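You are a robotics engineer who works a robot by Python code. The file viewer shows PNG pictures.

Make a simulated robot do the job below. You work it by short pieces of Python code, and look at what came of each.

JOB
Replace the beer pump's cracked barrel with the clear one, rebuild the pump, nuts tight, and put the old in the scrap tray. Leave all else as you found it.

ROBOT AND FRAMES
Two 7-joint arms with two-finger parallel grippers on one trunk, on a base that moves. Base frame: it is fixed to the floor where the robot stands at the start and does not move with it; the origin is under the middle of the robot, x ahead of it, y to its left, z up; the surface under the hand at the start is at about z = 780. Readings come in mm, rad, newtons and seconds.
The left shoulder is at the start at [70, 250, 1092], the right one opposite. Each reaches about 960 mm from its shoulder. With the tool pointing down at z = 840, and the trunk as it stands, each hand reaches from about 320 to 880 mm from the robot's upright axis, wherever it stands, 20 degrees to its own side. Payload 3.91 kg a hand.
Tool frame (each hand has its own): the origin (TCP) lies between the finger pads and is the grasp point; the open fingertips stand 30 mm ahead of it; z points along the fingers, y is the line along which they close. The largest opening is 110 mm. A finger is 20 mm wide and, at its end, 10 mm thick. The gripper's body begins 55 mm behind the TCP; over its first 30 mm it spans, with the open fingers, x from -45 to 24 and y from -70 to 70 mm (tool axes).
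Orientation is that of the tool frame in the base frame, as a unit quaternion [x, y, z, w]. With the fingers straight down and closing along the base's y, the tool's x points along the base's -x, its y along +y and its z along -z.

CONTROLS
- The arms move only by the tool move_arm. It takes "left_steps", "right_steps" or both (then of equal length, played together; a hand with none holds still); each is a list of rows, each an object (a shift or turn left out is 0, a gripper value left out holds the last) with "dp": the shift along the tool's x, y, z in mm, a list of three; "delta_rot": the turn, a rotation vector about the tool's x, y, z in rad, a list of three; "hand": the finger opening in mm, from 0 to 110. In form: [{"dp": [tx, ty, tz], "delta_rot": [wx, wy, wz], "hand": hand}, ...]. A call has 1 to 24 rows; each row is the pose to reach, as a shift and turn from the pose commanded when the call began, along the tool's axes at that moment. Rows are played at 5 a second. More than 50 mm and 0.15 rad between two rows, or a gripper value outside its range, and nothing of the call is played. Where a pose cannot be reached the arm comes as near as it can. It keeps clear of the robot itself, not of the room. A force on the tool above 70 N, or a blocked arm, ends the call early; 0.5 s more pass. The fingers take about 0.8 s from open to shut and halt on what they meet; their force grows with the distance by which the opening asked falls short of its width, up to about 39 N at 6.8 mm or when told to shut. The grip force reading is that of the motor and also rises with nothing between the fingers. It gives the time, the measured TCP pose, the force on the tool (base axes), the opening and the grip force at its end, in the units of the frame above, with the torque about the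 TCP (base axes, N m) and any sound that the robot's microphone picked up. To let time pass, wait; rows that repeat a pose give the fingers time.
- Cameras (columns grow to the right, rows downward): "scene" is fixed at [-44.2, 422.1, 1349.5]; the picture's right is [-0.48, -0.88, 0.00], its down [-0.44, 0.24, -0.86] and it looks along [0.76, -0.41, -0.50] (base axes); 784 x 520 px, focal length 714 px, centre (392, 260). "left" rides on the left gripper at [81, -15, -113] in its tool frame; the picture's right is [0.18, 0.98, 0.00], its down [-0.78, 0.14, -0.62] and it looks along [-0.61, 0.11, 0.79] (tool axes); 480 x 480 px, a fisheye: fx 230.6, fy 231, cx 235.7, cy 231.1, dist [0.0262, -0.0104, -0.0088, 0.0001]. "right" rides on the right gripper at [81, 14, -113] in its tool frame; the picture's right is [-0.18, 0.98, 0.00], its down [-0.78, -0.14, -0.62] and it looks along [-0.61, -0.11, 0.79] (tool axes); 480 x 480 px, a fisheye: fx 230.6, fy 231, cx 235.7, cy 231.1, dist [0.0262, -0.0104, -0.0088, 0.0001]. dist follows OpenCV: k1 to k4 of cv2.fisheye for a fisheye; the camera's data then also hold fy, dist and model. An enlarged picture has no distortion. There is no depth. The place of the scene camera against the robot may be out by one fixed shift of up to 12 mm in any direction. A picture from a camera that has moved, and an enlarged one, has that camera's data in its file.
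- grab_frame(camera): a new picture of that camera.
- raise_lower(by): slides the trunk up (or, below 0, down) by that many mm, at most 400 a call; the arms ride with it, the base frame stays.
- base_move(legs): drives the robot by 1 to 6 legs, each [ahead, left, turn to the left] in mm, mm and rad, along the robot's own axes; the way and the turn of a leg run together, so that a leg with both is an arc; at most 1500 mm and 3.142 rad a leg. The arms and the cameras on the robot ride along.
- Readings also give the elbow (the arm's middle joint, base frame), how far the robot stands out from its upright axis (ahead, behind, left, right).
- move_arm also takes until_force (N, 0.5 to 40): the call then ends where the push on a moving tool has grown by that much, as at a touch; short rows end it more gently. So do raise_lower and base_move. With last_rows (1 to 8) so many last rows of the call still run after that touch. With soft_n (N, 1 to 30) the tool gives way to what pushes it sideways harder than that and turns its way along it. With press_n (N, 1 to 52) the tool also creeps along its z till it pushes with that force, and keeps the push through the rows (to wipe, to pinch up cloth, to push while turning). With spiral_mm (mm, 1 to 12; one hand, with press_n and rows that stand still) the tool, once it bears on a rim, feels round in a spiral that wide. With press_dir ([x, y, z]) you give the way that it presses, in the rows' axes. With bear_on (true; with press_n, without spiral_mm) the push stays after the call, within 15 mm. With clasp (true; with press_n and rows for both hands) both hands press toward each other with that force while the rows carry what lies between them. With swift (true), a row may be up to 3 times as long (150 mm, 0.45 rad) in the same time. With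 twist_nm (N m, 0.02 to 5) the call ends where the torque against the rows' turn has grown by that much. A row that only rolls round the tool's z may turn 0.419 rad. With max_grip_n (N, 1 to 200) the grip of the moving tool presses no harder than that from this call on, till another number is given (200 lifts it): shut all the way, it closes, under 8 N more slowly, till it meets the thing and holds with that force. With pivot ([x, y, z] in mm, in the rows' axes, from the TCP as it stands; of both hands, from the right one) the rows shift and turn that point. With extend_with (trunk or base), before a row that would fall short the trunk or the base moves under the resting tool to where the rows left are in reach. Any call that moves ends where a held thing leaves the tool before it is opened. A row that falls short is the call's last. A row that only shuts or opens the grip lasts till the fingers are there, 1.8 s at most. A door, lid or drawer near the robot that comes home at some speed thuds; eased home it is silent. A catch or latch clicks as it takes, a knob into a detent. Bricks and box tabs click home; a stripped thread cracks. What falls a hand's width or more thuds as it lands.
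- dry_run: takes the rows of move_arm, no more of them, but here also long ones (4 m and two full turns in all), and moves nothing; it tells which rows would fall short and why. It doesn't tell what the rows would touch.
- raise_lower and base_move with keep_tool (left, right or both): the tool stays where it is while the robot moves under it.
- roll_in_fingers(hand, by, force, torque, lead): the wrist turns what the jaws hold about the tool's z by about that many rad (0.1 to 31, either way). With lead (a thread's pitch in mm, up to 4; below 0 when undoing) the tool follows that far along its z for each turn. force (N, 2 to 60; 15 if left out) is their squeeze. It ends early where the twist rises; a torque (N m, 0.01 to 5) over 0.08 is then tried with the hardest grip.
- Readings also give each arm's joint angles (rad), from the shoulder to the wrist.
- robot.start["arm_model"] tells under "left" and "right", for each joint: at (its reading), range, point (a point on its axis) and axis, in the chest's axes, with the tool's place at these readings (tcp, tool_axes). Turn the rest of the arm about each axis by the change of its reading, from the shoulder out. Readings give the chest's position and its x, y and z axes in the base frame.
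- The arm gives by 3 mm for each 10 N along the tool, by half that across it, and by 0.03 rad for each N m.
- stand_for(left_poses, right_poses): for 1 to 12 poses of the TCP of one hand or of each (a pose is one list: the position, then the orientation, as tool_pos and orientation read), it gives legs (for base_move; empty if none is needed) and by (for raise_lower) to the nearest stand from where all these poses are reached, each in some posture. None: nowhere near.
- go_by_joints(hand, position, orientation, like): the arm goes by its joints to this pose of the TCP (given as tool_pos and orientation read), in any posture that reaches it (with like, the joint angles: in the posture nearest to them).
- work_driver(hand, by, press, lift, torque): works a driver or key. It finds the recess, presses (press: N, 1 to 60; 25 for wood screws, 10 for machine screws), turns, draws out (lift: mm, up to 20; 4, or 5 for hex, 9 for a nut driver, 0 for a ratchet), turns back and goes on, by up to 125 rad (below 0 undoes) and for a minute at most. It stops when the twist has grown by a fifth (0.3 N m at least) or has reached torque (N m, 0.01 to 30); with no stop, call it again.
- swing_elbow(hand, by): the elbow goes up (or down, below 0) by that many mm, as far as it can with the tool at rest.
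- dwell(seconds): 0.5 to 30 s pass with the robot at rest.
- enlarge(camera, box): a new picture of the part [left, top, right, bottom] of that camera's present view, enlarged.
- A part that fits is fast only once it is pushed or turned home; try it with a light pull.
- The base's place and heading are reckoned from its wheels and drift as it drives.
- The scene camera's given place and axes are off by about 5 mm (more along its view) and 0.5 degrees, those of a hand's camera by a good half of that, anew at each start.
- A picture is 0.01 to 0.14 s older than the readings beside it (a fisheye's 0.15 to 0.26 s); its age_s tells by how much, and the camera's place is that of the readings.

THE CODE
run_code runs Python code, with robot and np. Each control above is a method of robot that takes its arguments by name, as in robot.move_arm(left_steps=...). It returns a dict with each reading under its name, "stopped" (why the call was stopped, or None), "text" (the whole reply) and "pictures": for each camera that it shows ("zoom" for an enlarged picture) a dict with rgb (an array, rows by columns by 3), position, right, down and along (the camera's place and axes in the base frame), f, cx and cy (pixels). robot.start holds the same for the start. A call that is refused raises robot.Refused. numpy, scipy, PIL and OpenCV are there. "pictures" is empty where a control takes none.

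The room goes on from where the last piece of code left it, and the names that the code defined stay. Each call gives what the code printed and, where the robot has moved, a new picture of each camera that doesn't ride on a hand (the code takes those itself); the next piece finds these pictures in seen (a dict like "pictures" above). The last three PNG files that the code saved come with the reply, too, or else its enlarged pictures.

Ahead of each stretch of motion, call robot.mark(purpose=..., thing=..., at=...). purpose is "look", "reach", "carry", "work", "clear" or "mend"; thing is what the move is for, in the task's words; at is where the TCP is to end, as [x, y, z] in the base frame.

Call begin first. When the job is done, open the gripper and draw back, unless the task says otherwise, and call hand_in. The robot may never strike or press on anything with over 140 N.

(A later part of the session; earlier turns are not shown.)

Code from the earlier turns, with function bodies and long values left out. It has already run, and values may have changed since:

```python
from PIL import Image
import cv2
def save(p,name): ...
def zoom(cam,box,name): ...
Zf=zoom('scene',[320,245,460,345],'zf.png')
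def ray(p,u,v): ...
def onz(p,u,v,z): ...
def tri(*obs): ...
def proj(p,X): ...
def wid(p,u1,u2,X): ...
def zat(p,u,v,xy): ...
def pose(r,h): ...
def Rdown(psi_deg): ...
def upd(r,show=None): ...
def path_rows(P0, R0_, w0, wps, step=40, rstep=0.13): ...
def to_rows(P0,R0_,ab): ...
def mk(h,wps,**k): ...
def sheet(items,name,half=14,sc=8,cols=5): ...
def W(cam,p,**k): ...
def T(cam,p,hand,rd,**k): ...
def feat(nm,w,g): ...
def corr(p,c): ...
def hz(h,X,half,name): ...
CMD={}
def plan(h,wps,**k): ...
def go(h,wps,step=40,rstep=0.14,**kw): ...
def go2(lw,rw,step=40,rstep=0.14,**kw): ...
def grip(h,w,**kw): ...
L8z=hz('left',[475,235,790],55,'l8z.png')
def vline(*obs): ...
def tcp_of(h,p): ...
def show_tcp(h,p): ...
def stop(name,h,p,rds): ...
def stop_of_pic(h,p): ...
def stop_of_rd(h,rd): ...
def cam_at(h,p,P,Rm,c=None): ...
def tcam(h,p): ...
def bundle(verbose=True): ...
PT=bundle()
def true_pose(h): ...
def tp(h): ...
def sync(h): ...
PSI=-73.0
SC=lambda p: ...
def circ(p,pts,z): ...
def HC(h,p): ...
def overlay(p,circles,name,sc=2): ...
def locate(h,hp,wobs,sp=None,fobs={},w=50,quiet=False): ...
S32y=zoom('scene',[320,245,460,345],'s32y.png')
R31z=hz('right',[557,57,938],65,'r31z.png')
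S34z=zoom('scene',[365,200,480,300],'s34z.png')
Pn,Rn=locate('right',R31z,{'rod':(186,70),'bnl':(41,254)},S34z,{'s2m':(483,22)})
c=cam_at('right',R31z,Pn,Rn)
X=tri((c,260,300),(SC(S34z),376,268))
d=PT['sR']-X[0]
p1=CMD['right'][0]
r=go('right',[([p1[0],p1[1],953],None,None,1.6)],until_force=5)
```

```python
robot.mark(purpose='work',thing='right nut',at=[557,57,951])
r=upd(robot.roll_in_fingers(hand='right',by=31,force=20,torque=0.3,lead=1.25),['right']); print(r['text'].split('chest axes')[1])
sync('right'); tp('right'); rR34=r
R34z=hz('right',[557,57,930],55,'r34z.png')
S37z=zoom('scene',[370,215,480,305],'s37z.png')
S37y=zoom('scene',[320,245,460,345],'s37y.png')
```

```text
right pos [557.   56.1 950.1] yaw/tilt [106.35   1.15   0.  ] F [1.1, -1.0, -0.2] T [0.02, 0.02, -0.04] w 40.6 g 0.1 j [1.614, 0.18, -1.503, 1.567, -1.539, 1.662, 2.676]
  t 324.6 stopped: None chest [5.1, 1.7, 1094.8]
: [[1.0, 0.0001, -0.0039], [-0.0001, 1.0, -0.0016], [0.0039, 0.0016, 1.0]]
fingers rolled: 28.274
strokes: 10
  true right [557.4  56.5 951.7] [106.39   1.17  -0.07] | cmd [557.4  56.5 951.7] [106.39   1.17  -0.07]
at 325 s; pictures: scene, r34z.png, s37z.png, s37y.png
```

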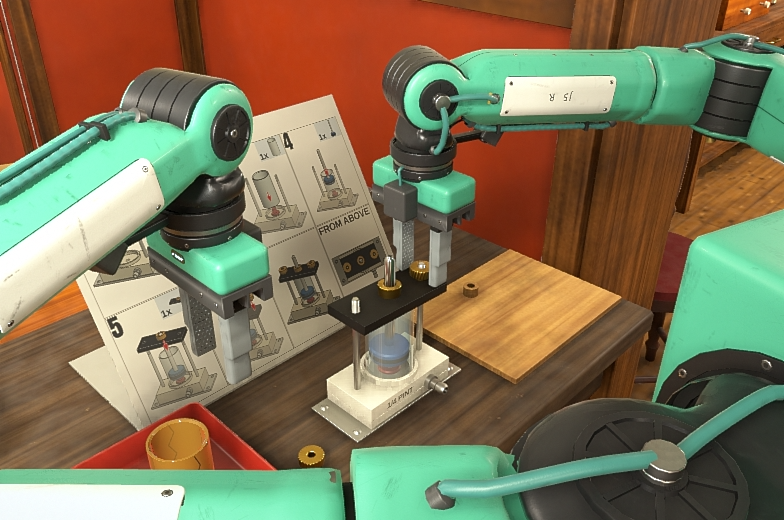

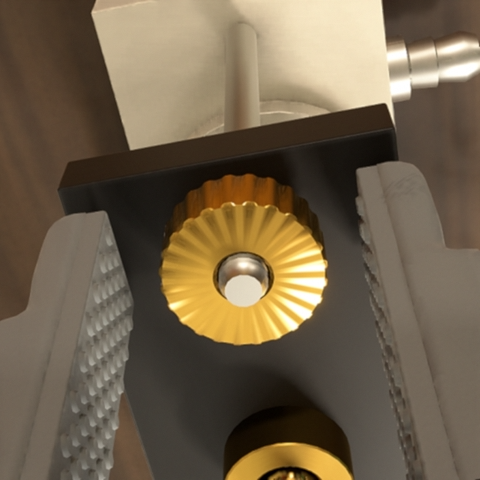

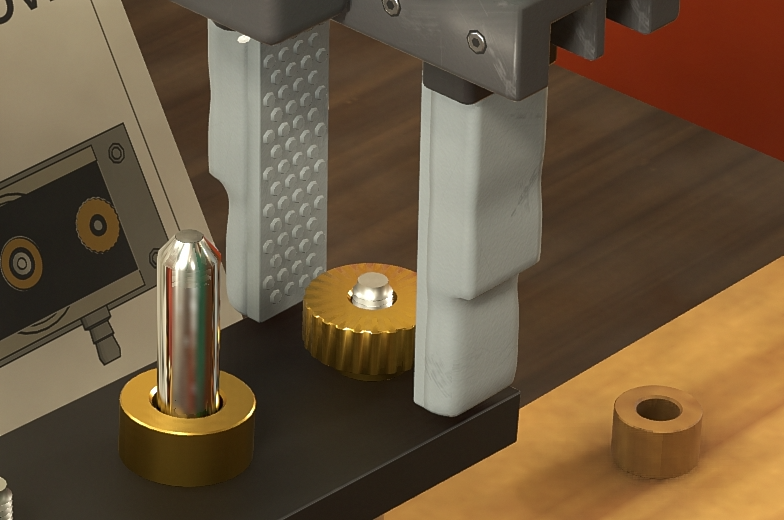

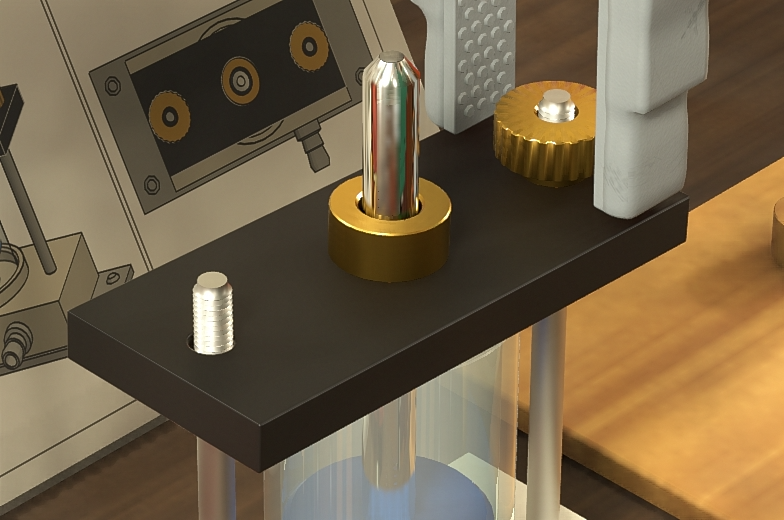

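```python
robot.mark(purpose='mend',thing='right nut',at=[557,57,952])
r=upd(robot.roll_in_fingers(hand='right',by=-3.1,force=20,lead=-1.25),['right']); print(r['text'].split('chest axes')[1])
sync('right'); tp('right'); rR35=r
S38y=zoom('scene',[320,245,460,345],'s38y.png')
def side(pics,box,name,sc=4):
    l,t,rr,b=box
    Image.fromarray(np.hstack([cv2.resize(np.ascontiguousarray(p['rgb'][t:b,l:rr]),None,fx=sc,fy=sc,interpolation=cv2.INTER_CUBIC) for p in pics])).save(name)
side([Zf,S37y,S38y],[490,65,600,195],'cmp.png',3)
side([Zf,S32y,S37y,S38y],[190,260,290,500],'cmp2.png',2)
```

```text
right pos [556.3  57.1 952.9] yaw/tilt [-76.03  -0.91   0.13] F [-0.7, 0.1, -0.4] T [-0.02, -0.01, -0.01] w 40.6 g 0.0 j [1.6, 0.18, -1.477, 1.571, -1.555, 1.679, -0.419]
  t 330.6 stopped: None chest [5.0, 1.5, 1094.8]
: [[1.0, -0.0001, -0.0038], [0.0, 1.0, -0.0015], [0.0038, 0.0015, 1.0]]
fingers rolled: -3.107
strokes: 2
  true right [557.9  56.9 953.7] [-76.13  -0.71   0.25] | cmd [557.9  56.9 953.7] [-76.13  -0.71   0.25]
at 331 s; pictures: scene, s38y.png, cmp.png, cmp2.png
```

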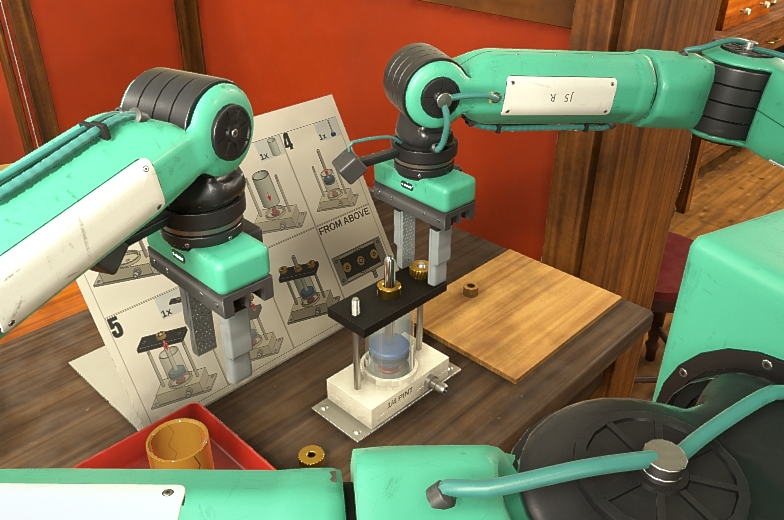

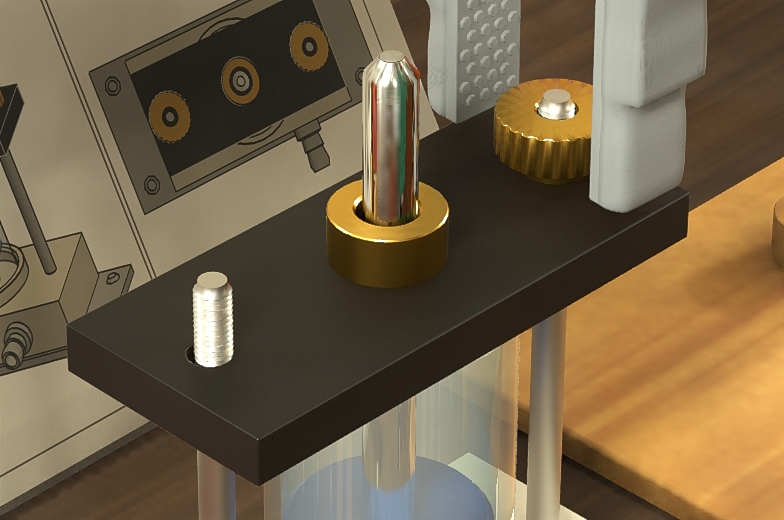

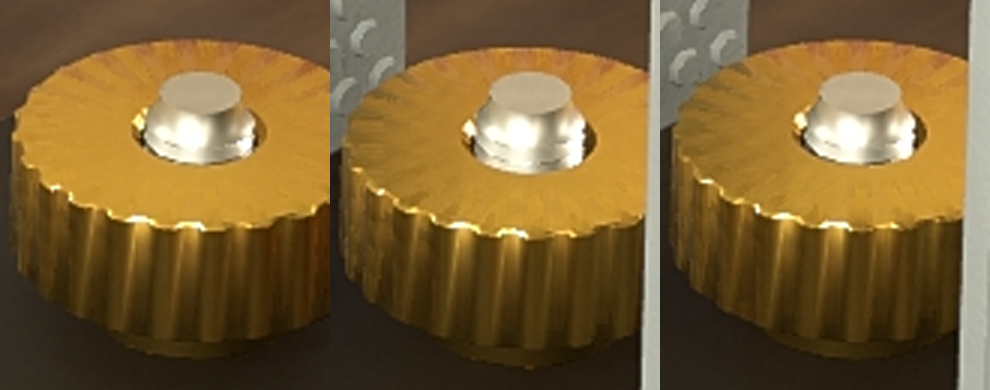

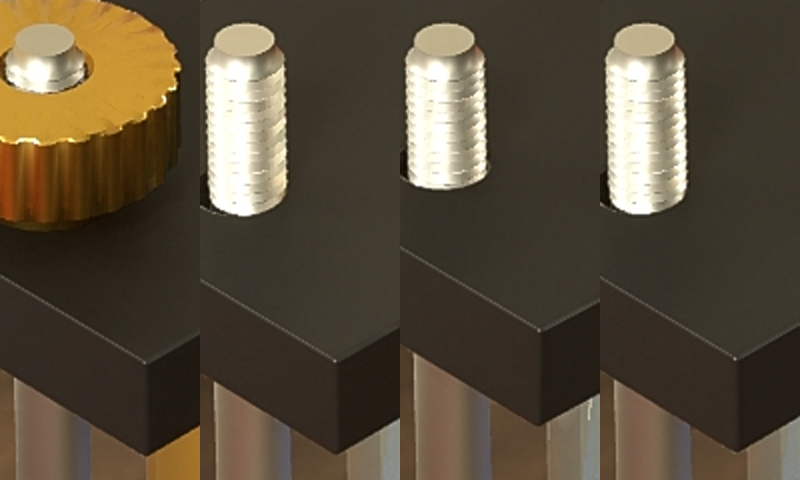

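```python
robot.mark(purpose='clear',thing='right nut',at=[590,-120,1010])
r=go('right',[([558,55,985],None,None,16),([590,-120,1010],Rdown(PSI),None)])
robot.mark(purpose='reach',thing='left nut',at=[476,235,813])
r=go('left',[([474,243,900],Rdown(PSI),42),([476.3,234.5,840],None,None,20)])
tp('left'); rL36=r
L36z=hz('left',[476,235,796],50,'l36z.png')
S39z=zoom('scene',[260,380,380,480],'s39z.png')
save(L8z,'l8z_.png')
```

```text
right pos [ 588.2 -120.4 1009.2] yaw/tilt [-73.17  -0.09   0.07] F [-0.1, 0.8, 0.2] T [0.02, -0.02, 0.01] w 40.6 g 0.0 j [1.646, 0.553, -1.396, 1.693, -1.484, 1.773, -0.71]
  t 332.6 stopped: None chest [5.0, 1.1, 1094.8]
left pos [474.2 234.5 840.6] yaw/tilt [-73.33   0.02  -0.16] F [-1.1, 0.0, -0.1] T [-0.03, -0.01, 0.01] w 41.3 g 0.0 j [1.391, 0.967, -1.539, 2.138, 1.419, -1.527, -0.11]
  t 335.0 stopped: None chest [4.3, 1.2, 1095.2]
  true left [476.8 235.6 839.9] [-73.42  -0.1   -0.01] | cmd [476.3 234.5 840. ] [-73.   0.   0.]
at 335 s; pictures: scene, l36z.png, s39z.png, l8z_.png
```

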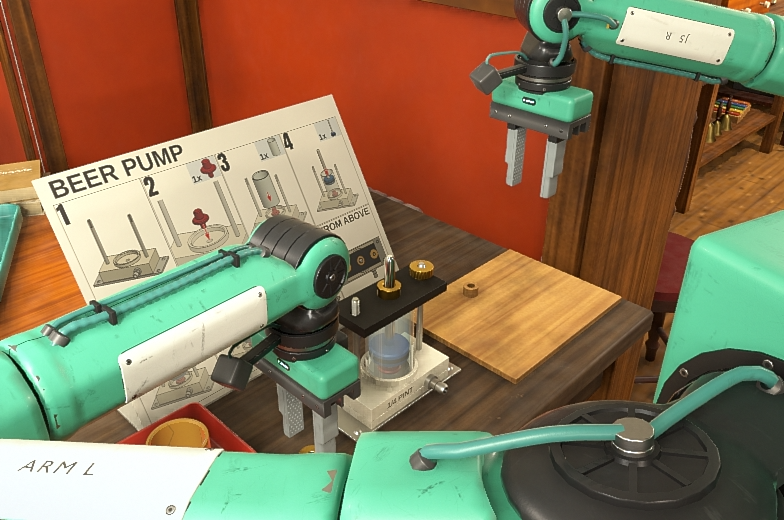

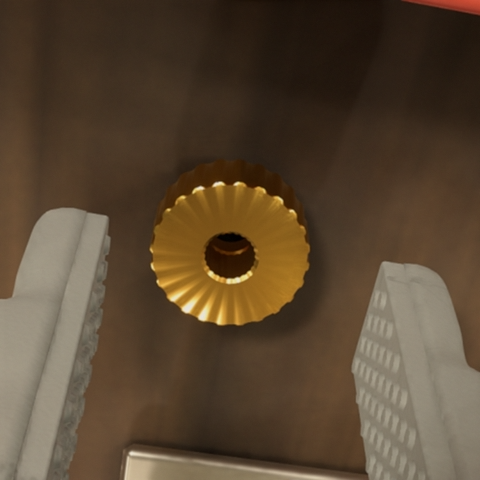

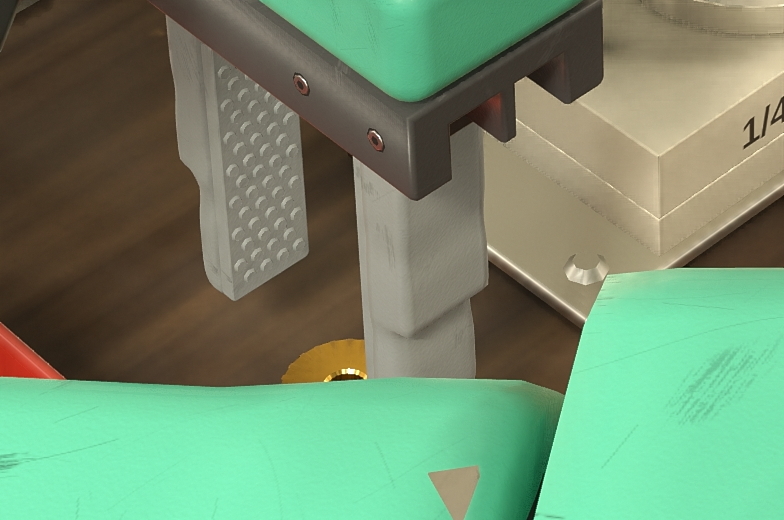

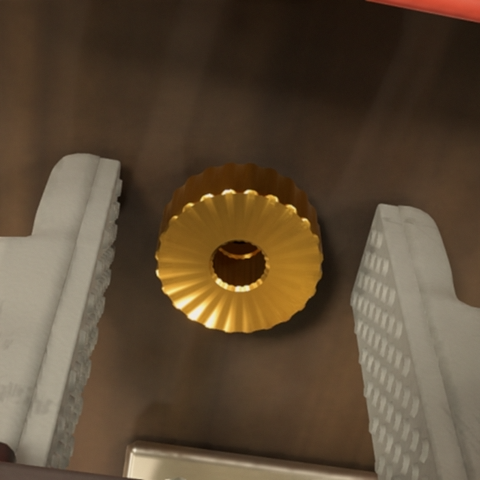

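```python
d=onz(tcam('left',L36z),230,258,44.2); d0=onz(tcam('left',L8z),239.5,266,17); print('nut in tool',d,'at set-down',d0)
p1=CMD['left'][0]+CMD['left'][1].apply([d[0],d[1],0])
r=go('left',[([p1[0],p1[1],814.5],None,37)],step=10)
r=grip('left',0); tp('left')
L37z=hz('left',[476,235,796],55,'l37z.png')
robot.mark(purpose='carry',thing='left nut',at=[527,156,957])
r=go('left',[([p1[0],p1[1],845],None,None,16),([482,222,950],None,None),([505,190,988],None,None),([527.2,155.6,988],None,None,25),([527.2,155.6,974],None,None,7)])
tp('left'); rL38=r
L38z=hz('left',[527,156,945],65,'l38z.png')
S40z=zoom('scene',[305,235,420,335],'s40z.png')
```

```text
nut in tool [-0.84719549 -1.14627284 44.2       ] at set-down [ 1.69429598 -0.49604463 17.        ]
left pos [474.3 235.4 813.9] yaw/tilt [-73.42   0.02  -0.16] F [-0.9, -0.3, -0.1] T [0.02, -0.02, 0.03] w 37.1 g 0.0 j [1.346, 0.958, -1.56, 2.124, 1.367, -1.491, -0.108]
  t 336.0 stopped: None chest [4.4, 1.2, 1095.2]
left pos [474.7 235.  814.2] yaw/tilt [-73.42   0.02  -0.16] F [-0.3, 0.6, -0.2] T [0.05, 0.0, 0.0] w 25.1 g 39.1 j [1.346, 0.956, -1.56, 2.122, 1.368, -1.492, -0.108]
  t 336.6 stopped: None chest [4.3, 1.2, 1095.2]
   mean F [0.1, -0.18, -0.11]
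  true left [475.7 233.  813. ] [-73.37  -0.03  -0.24] | cmd [475.5 233.4 814.5] [-73.   0.   0.]
left pos [526.7 154.1 974.5] yaw/tilt [-73.58   0.02  -0.16] F [-0.3, 0.6, -0.3] T [0.0, 0.01, -0.03] w 25.1 g 38.9 j [1.611, 0.705, -1.426, 1.943, 1.662, -1.717, -0.037]
  t 339.2 stopped: None chest [4.8, -0.3, 1094.7]
  true left [528.5 154.  975.2] [-73.42  -0.01  -0.16] | cmd [527.2 155.6 974. ] [-73.   0.   0.]
at 339 s; pictures: scene, l37z.png, l38z.png, s40z.png
```

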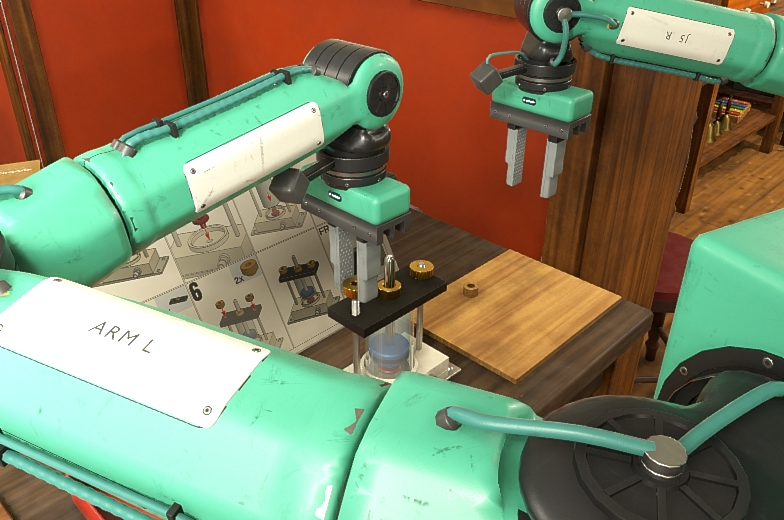

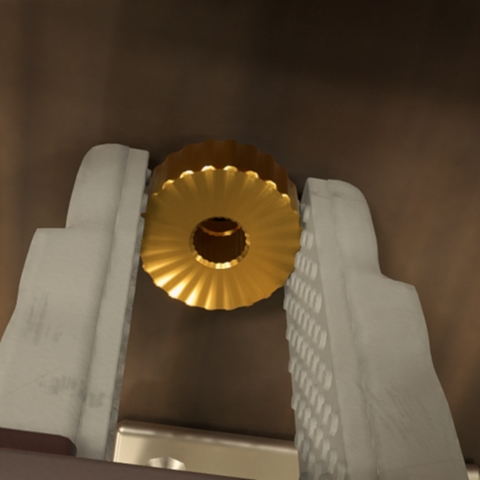

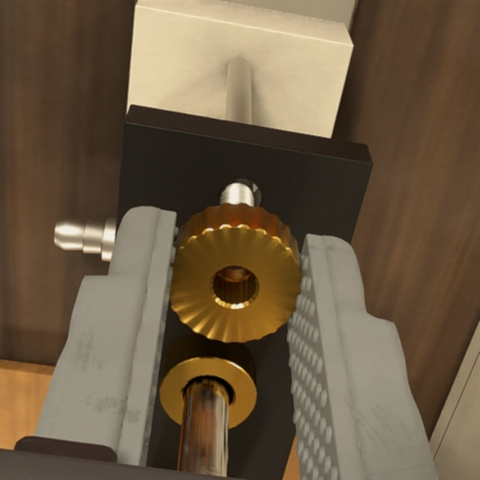

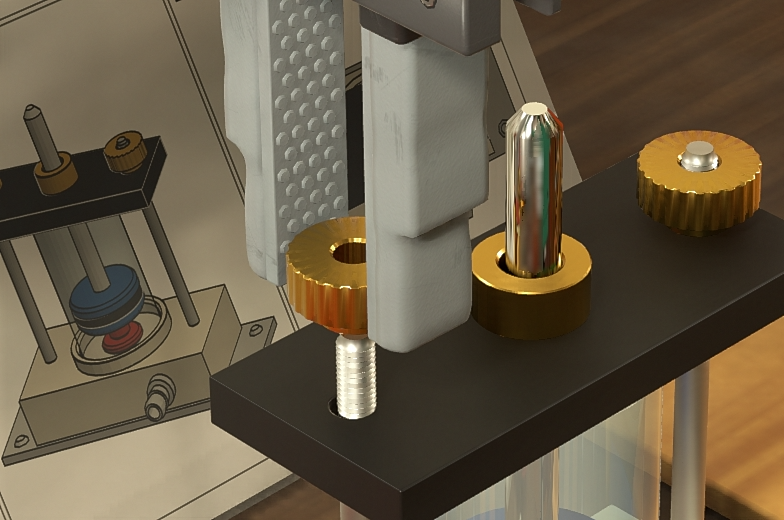

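```python
PT['sLfoot']=np.array([*PT['sL'][:2],917.4])
Pn,Rn=locate('left',L38z,{'sLfoot':(237.5,198)})
c=cam_at('left',L38z,Pn,Rn)
X=tri((c,235.5,286.5),(SC(S40z),353.5,251)); print('nut top',X,'in tool',Rn.inv().apply(X[0]-Pn),'d',PT['sL']-X[0])
print('stud in scene',proj(SC(S40z),[PT['sL'],PT['sL']+[0,0,20]]),'nut left edge would be',proj(SC(S40z),PT['sL']+[0,0,20]-13.6*SC(S40z)['right']),'orig',proj(SC(Zf),PT['sL']+[0,0,-3]-13.6*SC(Zf)['right']))
```

```text
located [527.94 153.26 975.38] [-73.42  -0.01  -0.16] res [-0.2  0.1]
nut top (array([527.8, 154.9, 955.2]), [0.5, 0.5]) in tool [ 1.6108354   0.38803098 20.18191254] d [ -0.6232396    0.72800612 -19.22275245]
stud in scene [[355.43416226 332.97720014]
 [353.65042963 249.05528955]] nut left edge would be [[285.4643108  249.05246161]] orig [[145.55953801 293.36910542]]
at 339 s; pictures: none, as the robot has not moved
```

```python
p1=CMD['left'][0]+[-0.3,0.4,0]
r=go('left',[([p1[0],p1[1],972.5],None,None,2),([p1[0],p1[1],951],None,None,1.6)],until_force=5)
tp('left'); rL39=r
L39z=hz('left',[527,156,935],55,'l39z.png')
S41z=zoom('scene',[305,235,420,335],'s41z.png')
```

```text
left pos [526.5 155.3 968.6] yaw/tilt [-73.42   0.02  -0.16] F [1.3, -0.7, 0.8] T [-0.03, 0.0, -0.02] w 25.1 g 38.6 j [1.6, 0.71, -1.428, 1.948, 1.653, -1.712, -0.037]
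  t 341.0 stopped: stopped in row 6 (left hand): the force on the tool changed by as much as was asked; the commanded pose now lies on the row's line, as far along as the tool got chest [4.7, -0.5, 1094.7]
   ["stopped in row 6 (left hand): the force on the tool changed by as much as was asked; the commanded pose now lies on the row's line, as far along as the tool got"]
  true left [527.8 155.  969.2] [-73.47  -0.02  -0.24] | cmd [527.8 155.  969.2] [-73.47  -0.02  -0.24]
at 341 s; pictures: scene, l39z.png, s41z.png
```

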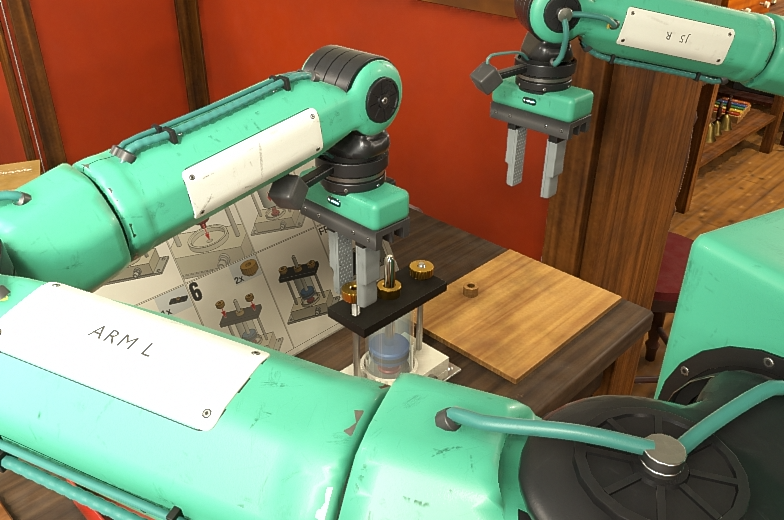

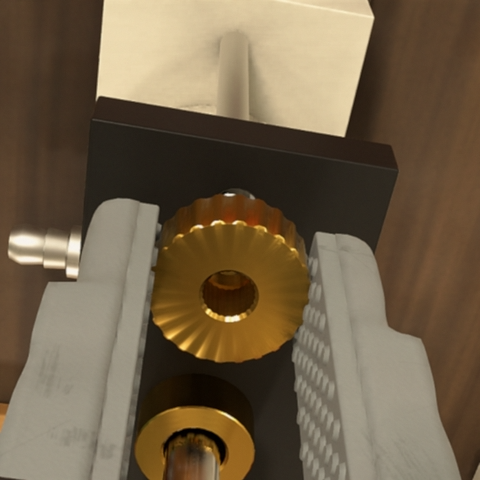

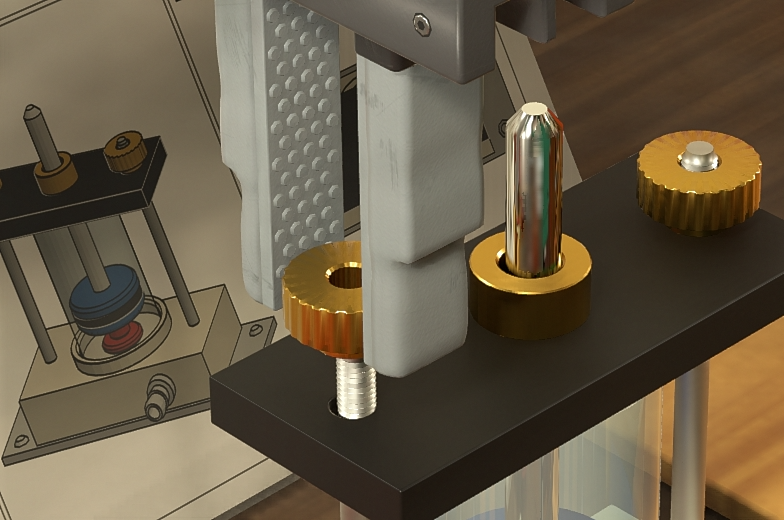

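```python
p1=CMD['left'][0]+[0.5,-0.9,0]
r=go('left',[([p1[0],p1[1],968.7],None,None,2),([p1[0],p1[1],952],None,None,1.4)],until_force=7,soft_n=2)
tp('left'); rL40=r
L40z=hz('left',[527,156,935],55,'l40z.png')
S42z=zoom('scene',[305,235,420,335],'s42z.png')
```

```text
left pos [526.8 154.7 956.5] yaw/tilt [-73.42  -0.16  -0.02] F [0.6, -2.3, 0.2] T [0.01, 0.01, 0.02] w 25.1 g 38.9 j [1.581, 0.71, -1.436, 1.953, 1.628, -1.696, -0.035]
  t 344.0 stopped: stopped in row 13 (left hand): the force on the tool changed by as much as was asked; the commanded pose now lies on the row's line, as far along as the tool got chest [4.7, -0.6, 1094.6]
   ["stopped in row 13 (left hand): the force on the tool changed by as much as was asked; the commanded pose now lies on the row's line, as far along as the tool got"]
  true left [528.  154.3 958.8] [-73.38  -0.16  -0.02] | cmd [528.  154.3 958.8] [-73.38  -0.16  -0.02]
at 344 s; pictures: scene, l40z.png, s42z.png
```

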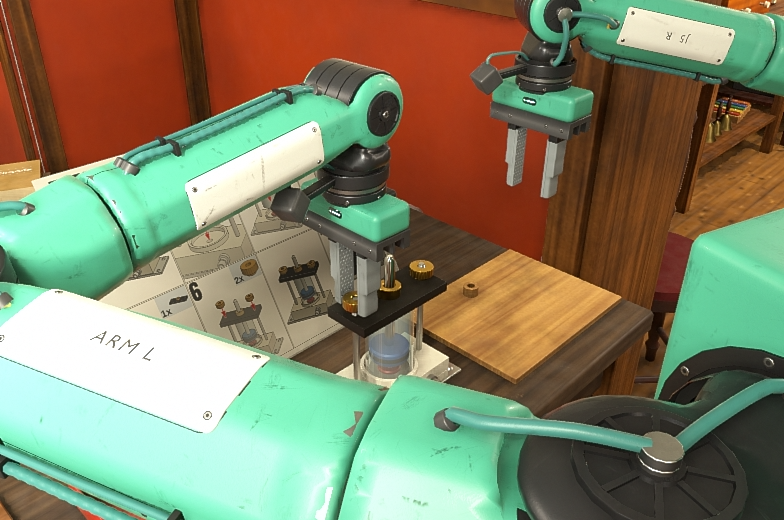

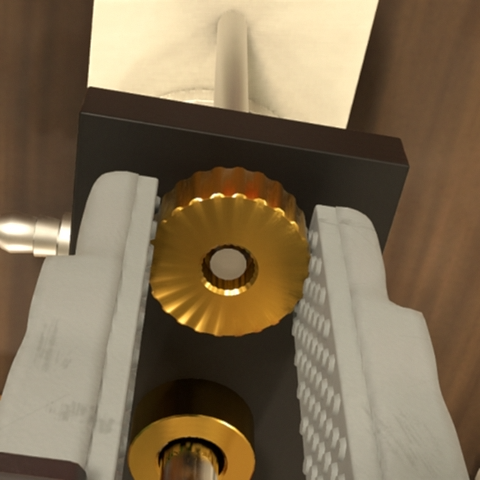

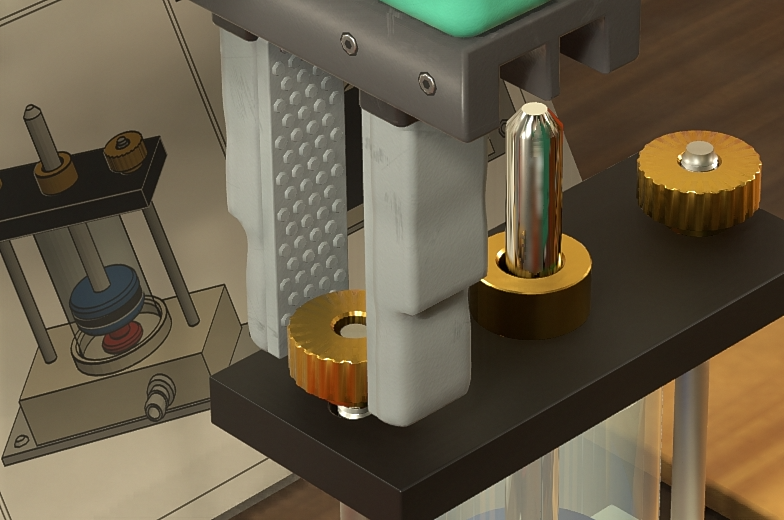

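```python
robot.mark(purpose='work',thing='left nut',at=[527,156,951])
r=upd(robot.roll_in_fingers(hand='left',by=28,force=20,torque=0.8,lead=1.25),['left']); print(r['text'].split('chest axes')[1])
sync('left'); tp('left'); rL41=r
L41z=hz('left',[527,156,930],55,'l41z.png')
S43y=zoom('scene',[320,245,460,345],'s43y.png')
```

```text
left pos [525.9 155.  953.1] yaw/tilt [-144.47   -0.4    -0.25] F [0.1, 0.5, -0.1] T [0.02, -0.01, -0.01] w 40.6 g 0.0 j [1.272, 0.634, -1.063, 1.953, 1.463, -1.96, -1.285]
  t 406.8 stopped: it turns too hard, or the strokes slip, at about 0.51 N m chest [4.7, -0.2, 1094.6]
: [[1.0, 0.0, -0.0043], [0.0, 1.0, -0.0002], [0.0043, 0.0002, 1.0]]
fingers rolled: 25.744
strokes: 11
stopped: it turns too hard, or the strokes slip, at about 0.51 N m
  true left [527.5 154.8 953.4] [-144.51   -0.46   -0.16] | cmd [527.5 154.8 953.4] [-144.51   -0.46   -0.16]
at 407 s; pictures: scene, l41z.png, s43y.png
```

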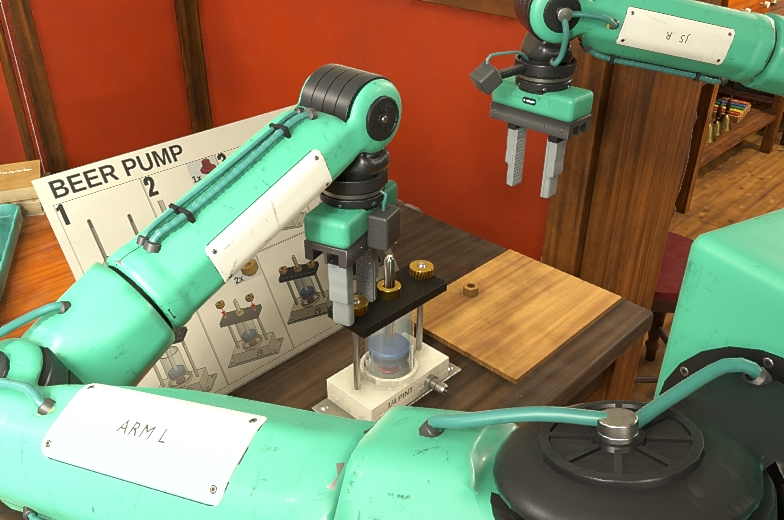

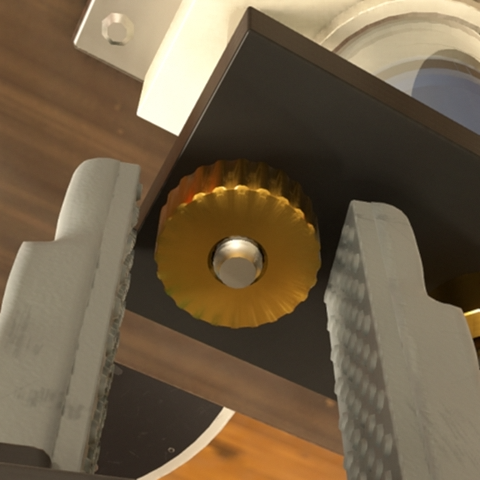

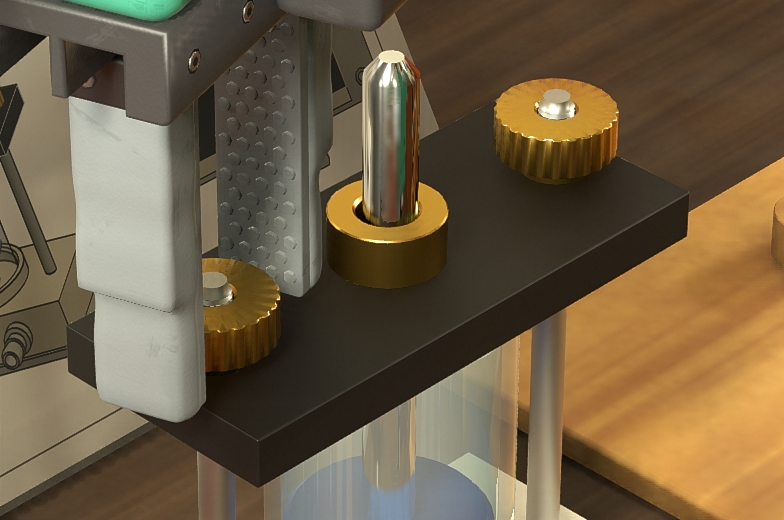

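```python
side([Zf,S43y],[190,250,300,390],'cmp.png',4)
r=go('left',[(CMD['left'][0]+[0,0,-1.5],None,0)]); 
r=grip('left',0) if r['left_grip_force']<35 else r
L42z=hz('left',[527,156,930],55,'l42z.png')
rows=[{'delta_rot':[0,0,0.04*i]} for i in range(1,16)]
r=upd(robot.move_arm(left_steps=rows,twist_nm=0.75),['left']); print(r['text'].split('chest axes')[1]); sync('left')
L43z=hz('left',[527,156,930],55,'l43z.png')
```

```text
left pos [526.2 154.7 950.9] yaw/tilt [-144.36   -0.29   -0.21] F [2.2, 1.9, 0.4] T [-0.28, -0.13, 0.04] w 25.2 g 38.4 j [1.295, 0.644, -1.093, 1.953, 1.475, -1.934, -1.281]
  t 407.7 stopped: None chest [4.9, -0.4, 1094.5]
left pos [526.1 154.9 950.8] yaw/tilt [-178.05   -0.46    0.11] F [-0.6, 2.3, -0.6] T [0.13, 0.03, 0.45] w 25.5 g 38.6 j [1.456, 0.691, -1.292, 1.951, 1.567, -1.794, -1.861]
  t 412.1 stopped: None chest [4.1, 1.3, 1092.7]
: [[1.0, 0.0002, -0.0041], [-0.0002, 1.0, -0.0004], [0.0041, 0.0004, 1.0]]
at 412 s; pictures: scene, cmp.png, l42z.png, l43z.png
```

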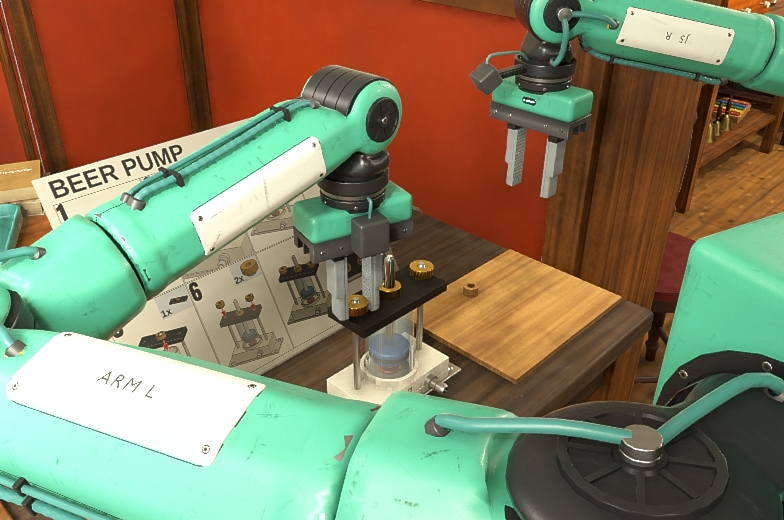

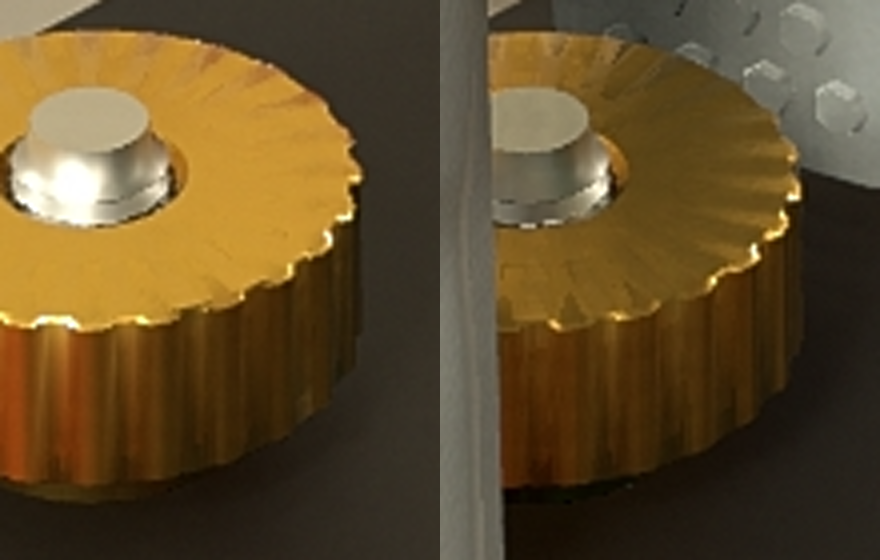

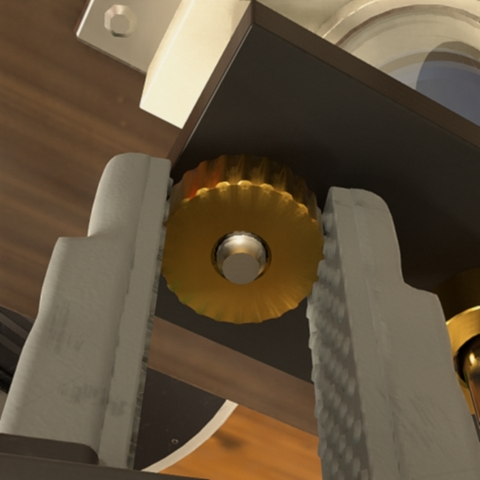

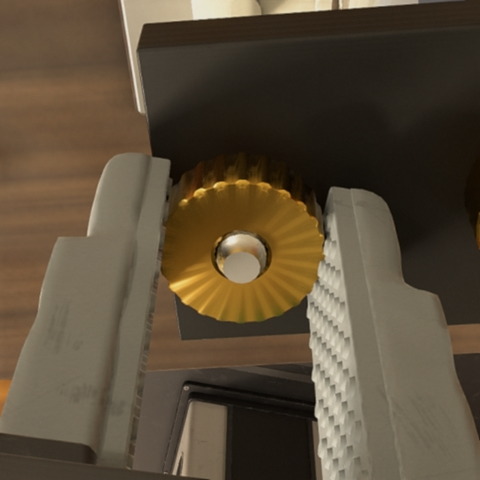

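```python
S44y=zoom('scene',[320,245,460,345],'s44y.png')
def stack(pics,box,name,sc=4):
    l,t,rr,b=box
    Image.fromarray(np.vstack([cv2.resize(np.ascontiguousarray(p['rgb'][t:b,l:rr]),None,fx=sc,fy=sc,interpolation=cv2.INTER_CUBIC) for p in pics])).save(name)
stack([Zf,S43y,S44y],[140,300,290,350],'cmp.png',6)
side([Zf,S43y,S44y],[205,250,285,390],'cmp2.png',4)
```

```text
at 412 s; pictures: s44y.png, cmp.png, cmp2.png
```

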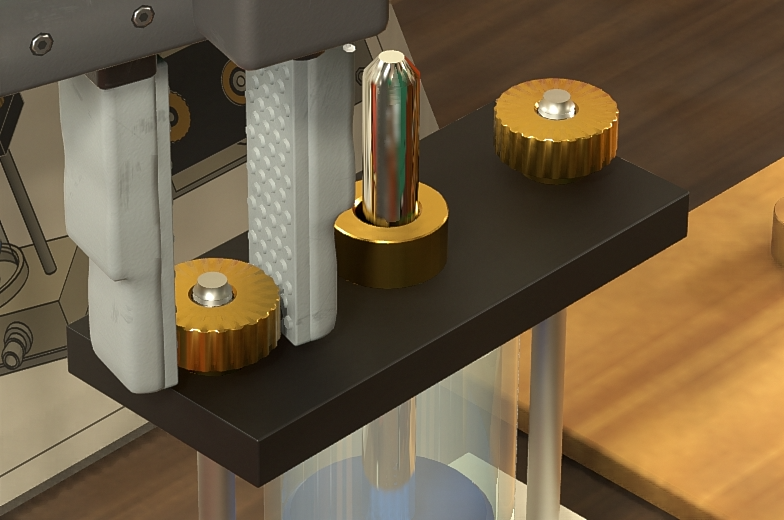

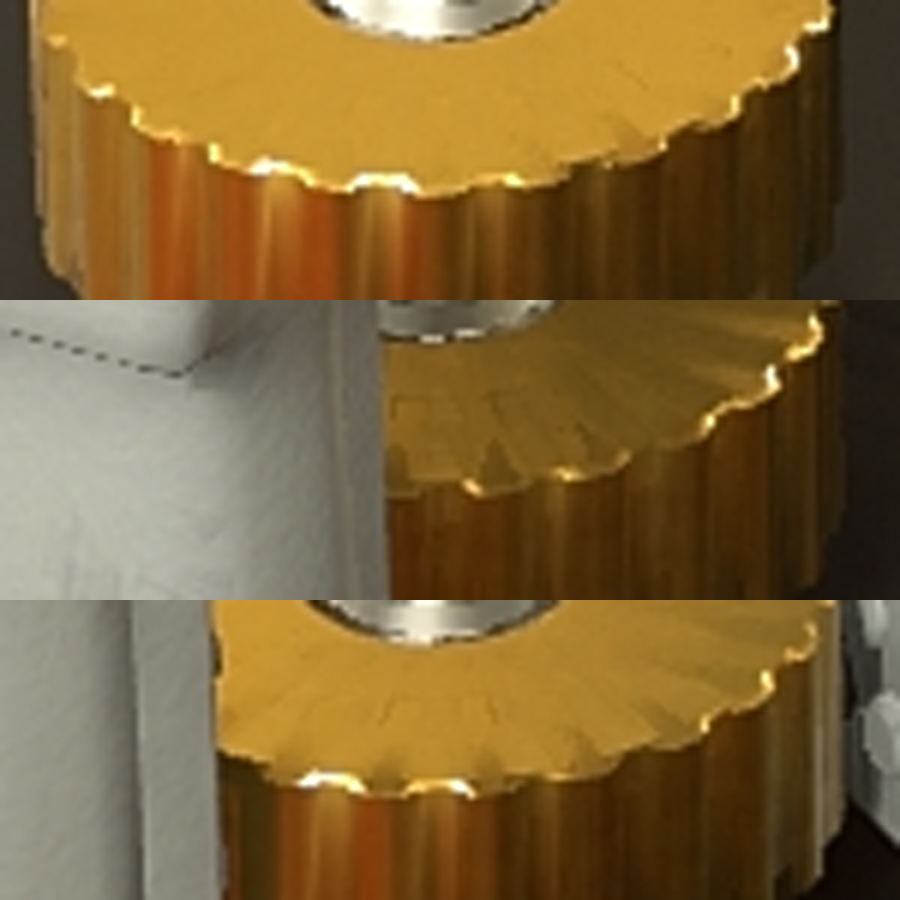

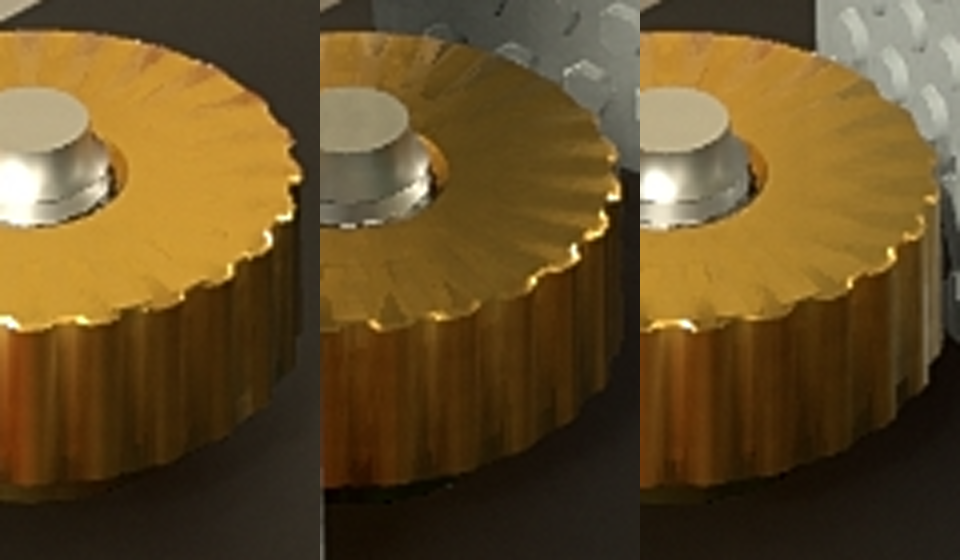

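```python
robot.mark(purpose='clear',thing='left nut',at=[470,340,1030])
r=grip('left',40)
p=CMD['left'][0]
r=go('left',[([p[0],p[1]+1,985],None,None,17),([470,340,1030],Rdown(-120),80,28)])
robot.mark(purpose='reach',thing='right nut',at=[557,57,951])
r=go('right',[([561,40,995],Rdown(PSI),42),([558.3,57.2,972],None,None,15),([558.3,57.2,953],None,38,10)])
tp('right')
R44z=hz('right',[557,57,930],55,'r44z.png')
S45y=zoom('scene',[320,245,460,345],'s45y.png')
S45z=zoom('scene',[370,215,480,305],'s45z.png')
```

```text
left pos [525.8 154.3 951. ] yaw/tilt [-178.51   -0.35    0.11] F [0.5, 0.0, -0.2] T [0.0, 0.02, 0.0] w 40.7 g 0.0 j [1.456, 0.691, -1.292, 1.953, 1.567, -1.794, -1.869]
  t 412.7 stopped: None chest [4.3, 0.9, 1092.7]
   mean F [-0.39, 0.37, -0.09]
left pos [ 472.2  341.6 1030.3] yaw/tilt [-120.51   -0.01    0.26] F [-0.7, -0.2, 0.6] T [0.0, 0.03, 0.0] w 79.5 g 0.1 j [1.607, 1.176, -1.251, 2.077, 1.754, -1.866, -1.175]
  t 415.2 stopped: None chest [4.2, 0.8, 1095.0]
right pos [558.8  57.6 951.6] yaw/tilt [-73.17  -0.09   0.07] F [0.5, -0.1, 0.1] T [0.02, 0.01, -0.02] w 37.8 g 0.0 j [1.585, 0.178, -1.464, 1.566, -1.562, 1.679, -0.476]
  t 417.5 stopped: None chest [3.8, 1.8, 1096.5]
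  true right [557.8  59.4 953.4] [-73.21  -0.01  -0.02] | cmd [558.3  57.2 953. ] [-73.   0.   0.]
at 417 s; pictures: scene, r44z.png, s45y.png, s45z.png
```

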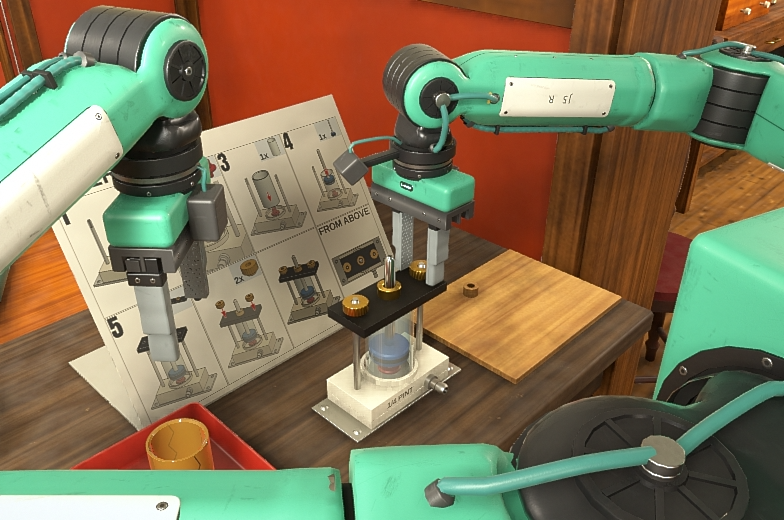

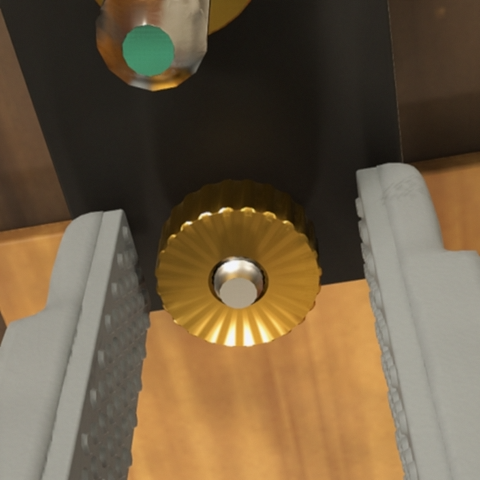

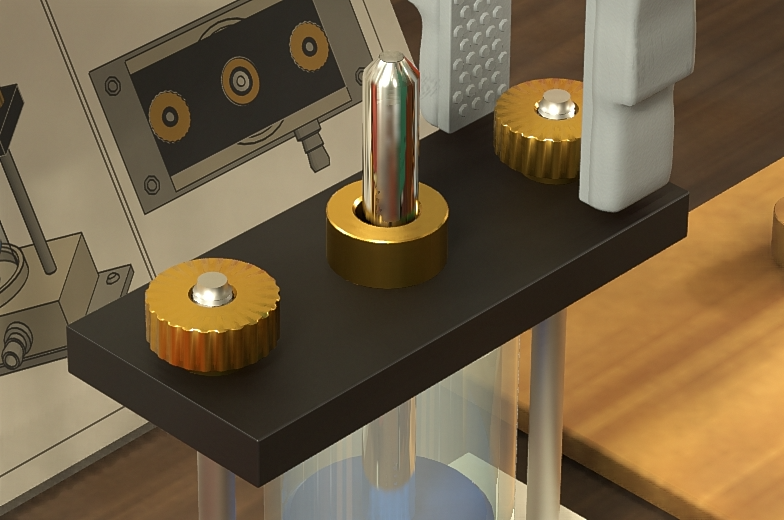

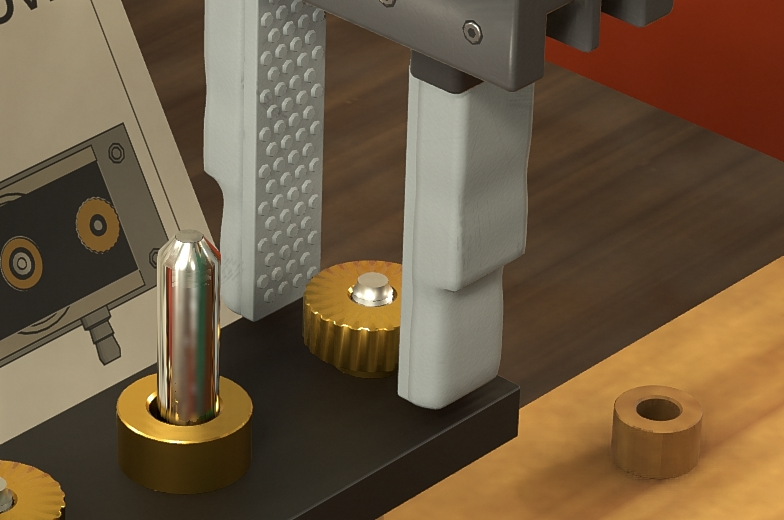

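```python
d=onz(tcam('right',R44z),238.5,292.5,16.5); print('stud in tool',d)
robot.mark(purpose='work',thing='right nut',at=[557,57,952])
p1=CMD['right'][0]+CMD['right'][1].apply([d[0],d[1],0.5])
r=go('right',[(p1,None,0)])
r=upd(robot.roll_in_fingers(hand='right',by=3,force=39,torque=0.8,lead=1.25),['right']); print(r['text'].split('chest axes')[1])
sync('right'); tp('right')
S46y=zoom('scene',[320,245,460,345],'s46y.png')
R46z=hz('right',[557,57,930],55,'r46z.png')
side([Zf,S45y,S46y],[490,65,625,195],'cmp.png',3)
```

```text
stud in tool [-1.66693451 -1.97101274 16.5       ]
right pos [557.3  57.1 950.8] yaw/tilt [-73.33  -0.21  -0.28] F [-0.1, 2.8, 0.0] T [0.0, 0.07, -0.04] w 25.6 g 38.8 j [1.585, 0.182, -1.464, 1.571, -1.56, 1.681, -0.475]
  t 418.1 stopped: None chest [3.7, 2.1, 1096.4]
right pos [556.2  54.5 951. ] yaw/tilt [114.65  -0.19   0.12] F [0.5, -0.3, -0.7] T [0.05, -0.01, 0.02] w 39.6 g 0.0 j [1.592, 0.19, -1.473, 1.576, -1.552, 1.669, 2.527]
  t 424.5 stopped: None chest [3.8, 1.7, 1096.4]
: [[1.0, -0.0001, -0.0038], [0.0001, 1.0, -0.0015], [0.0038, 0.0015, 1.0]]
fingers rolled: 3.002
strokes: 2
  true right [555.6  54.7 952.1] [114.67  -0.04   0.03] | cmd [555.6  54.7 952.1] [114.67  -0.04   0.03]
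at 425 s; pictures: scene, s46y.png, r46z.png, cmp.png
```

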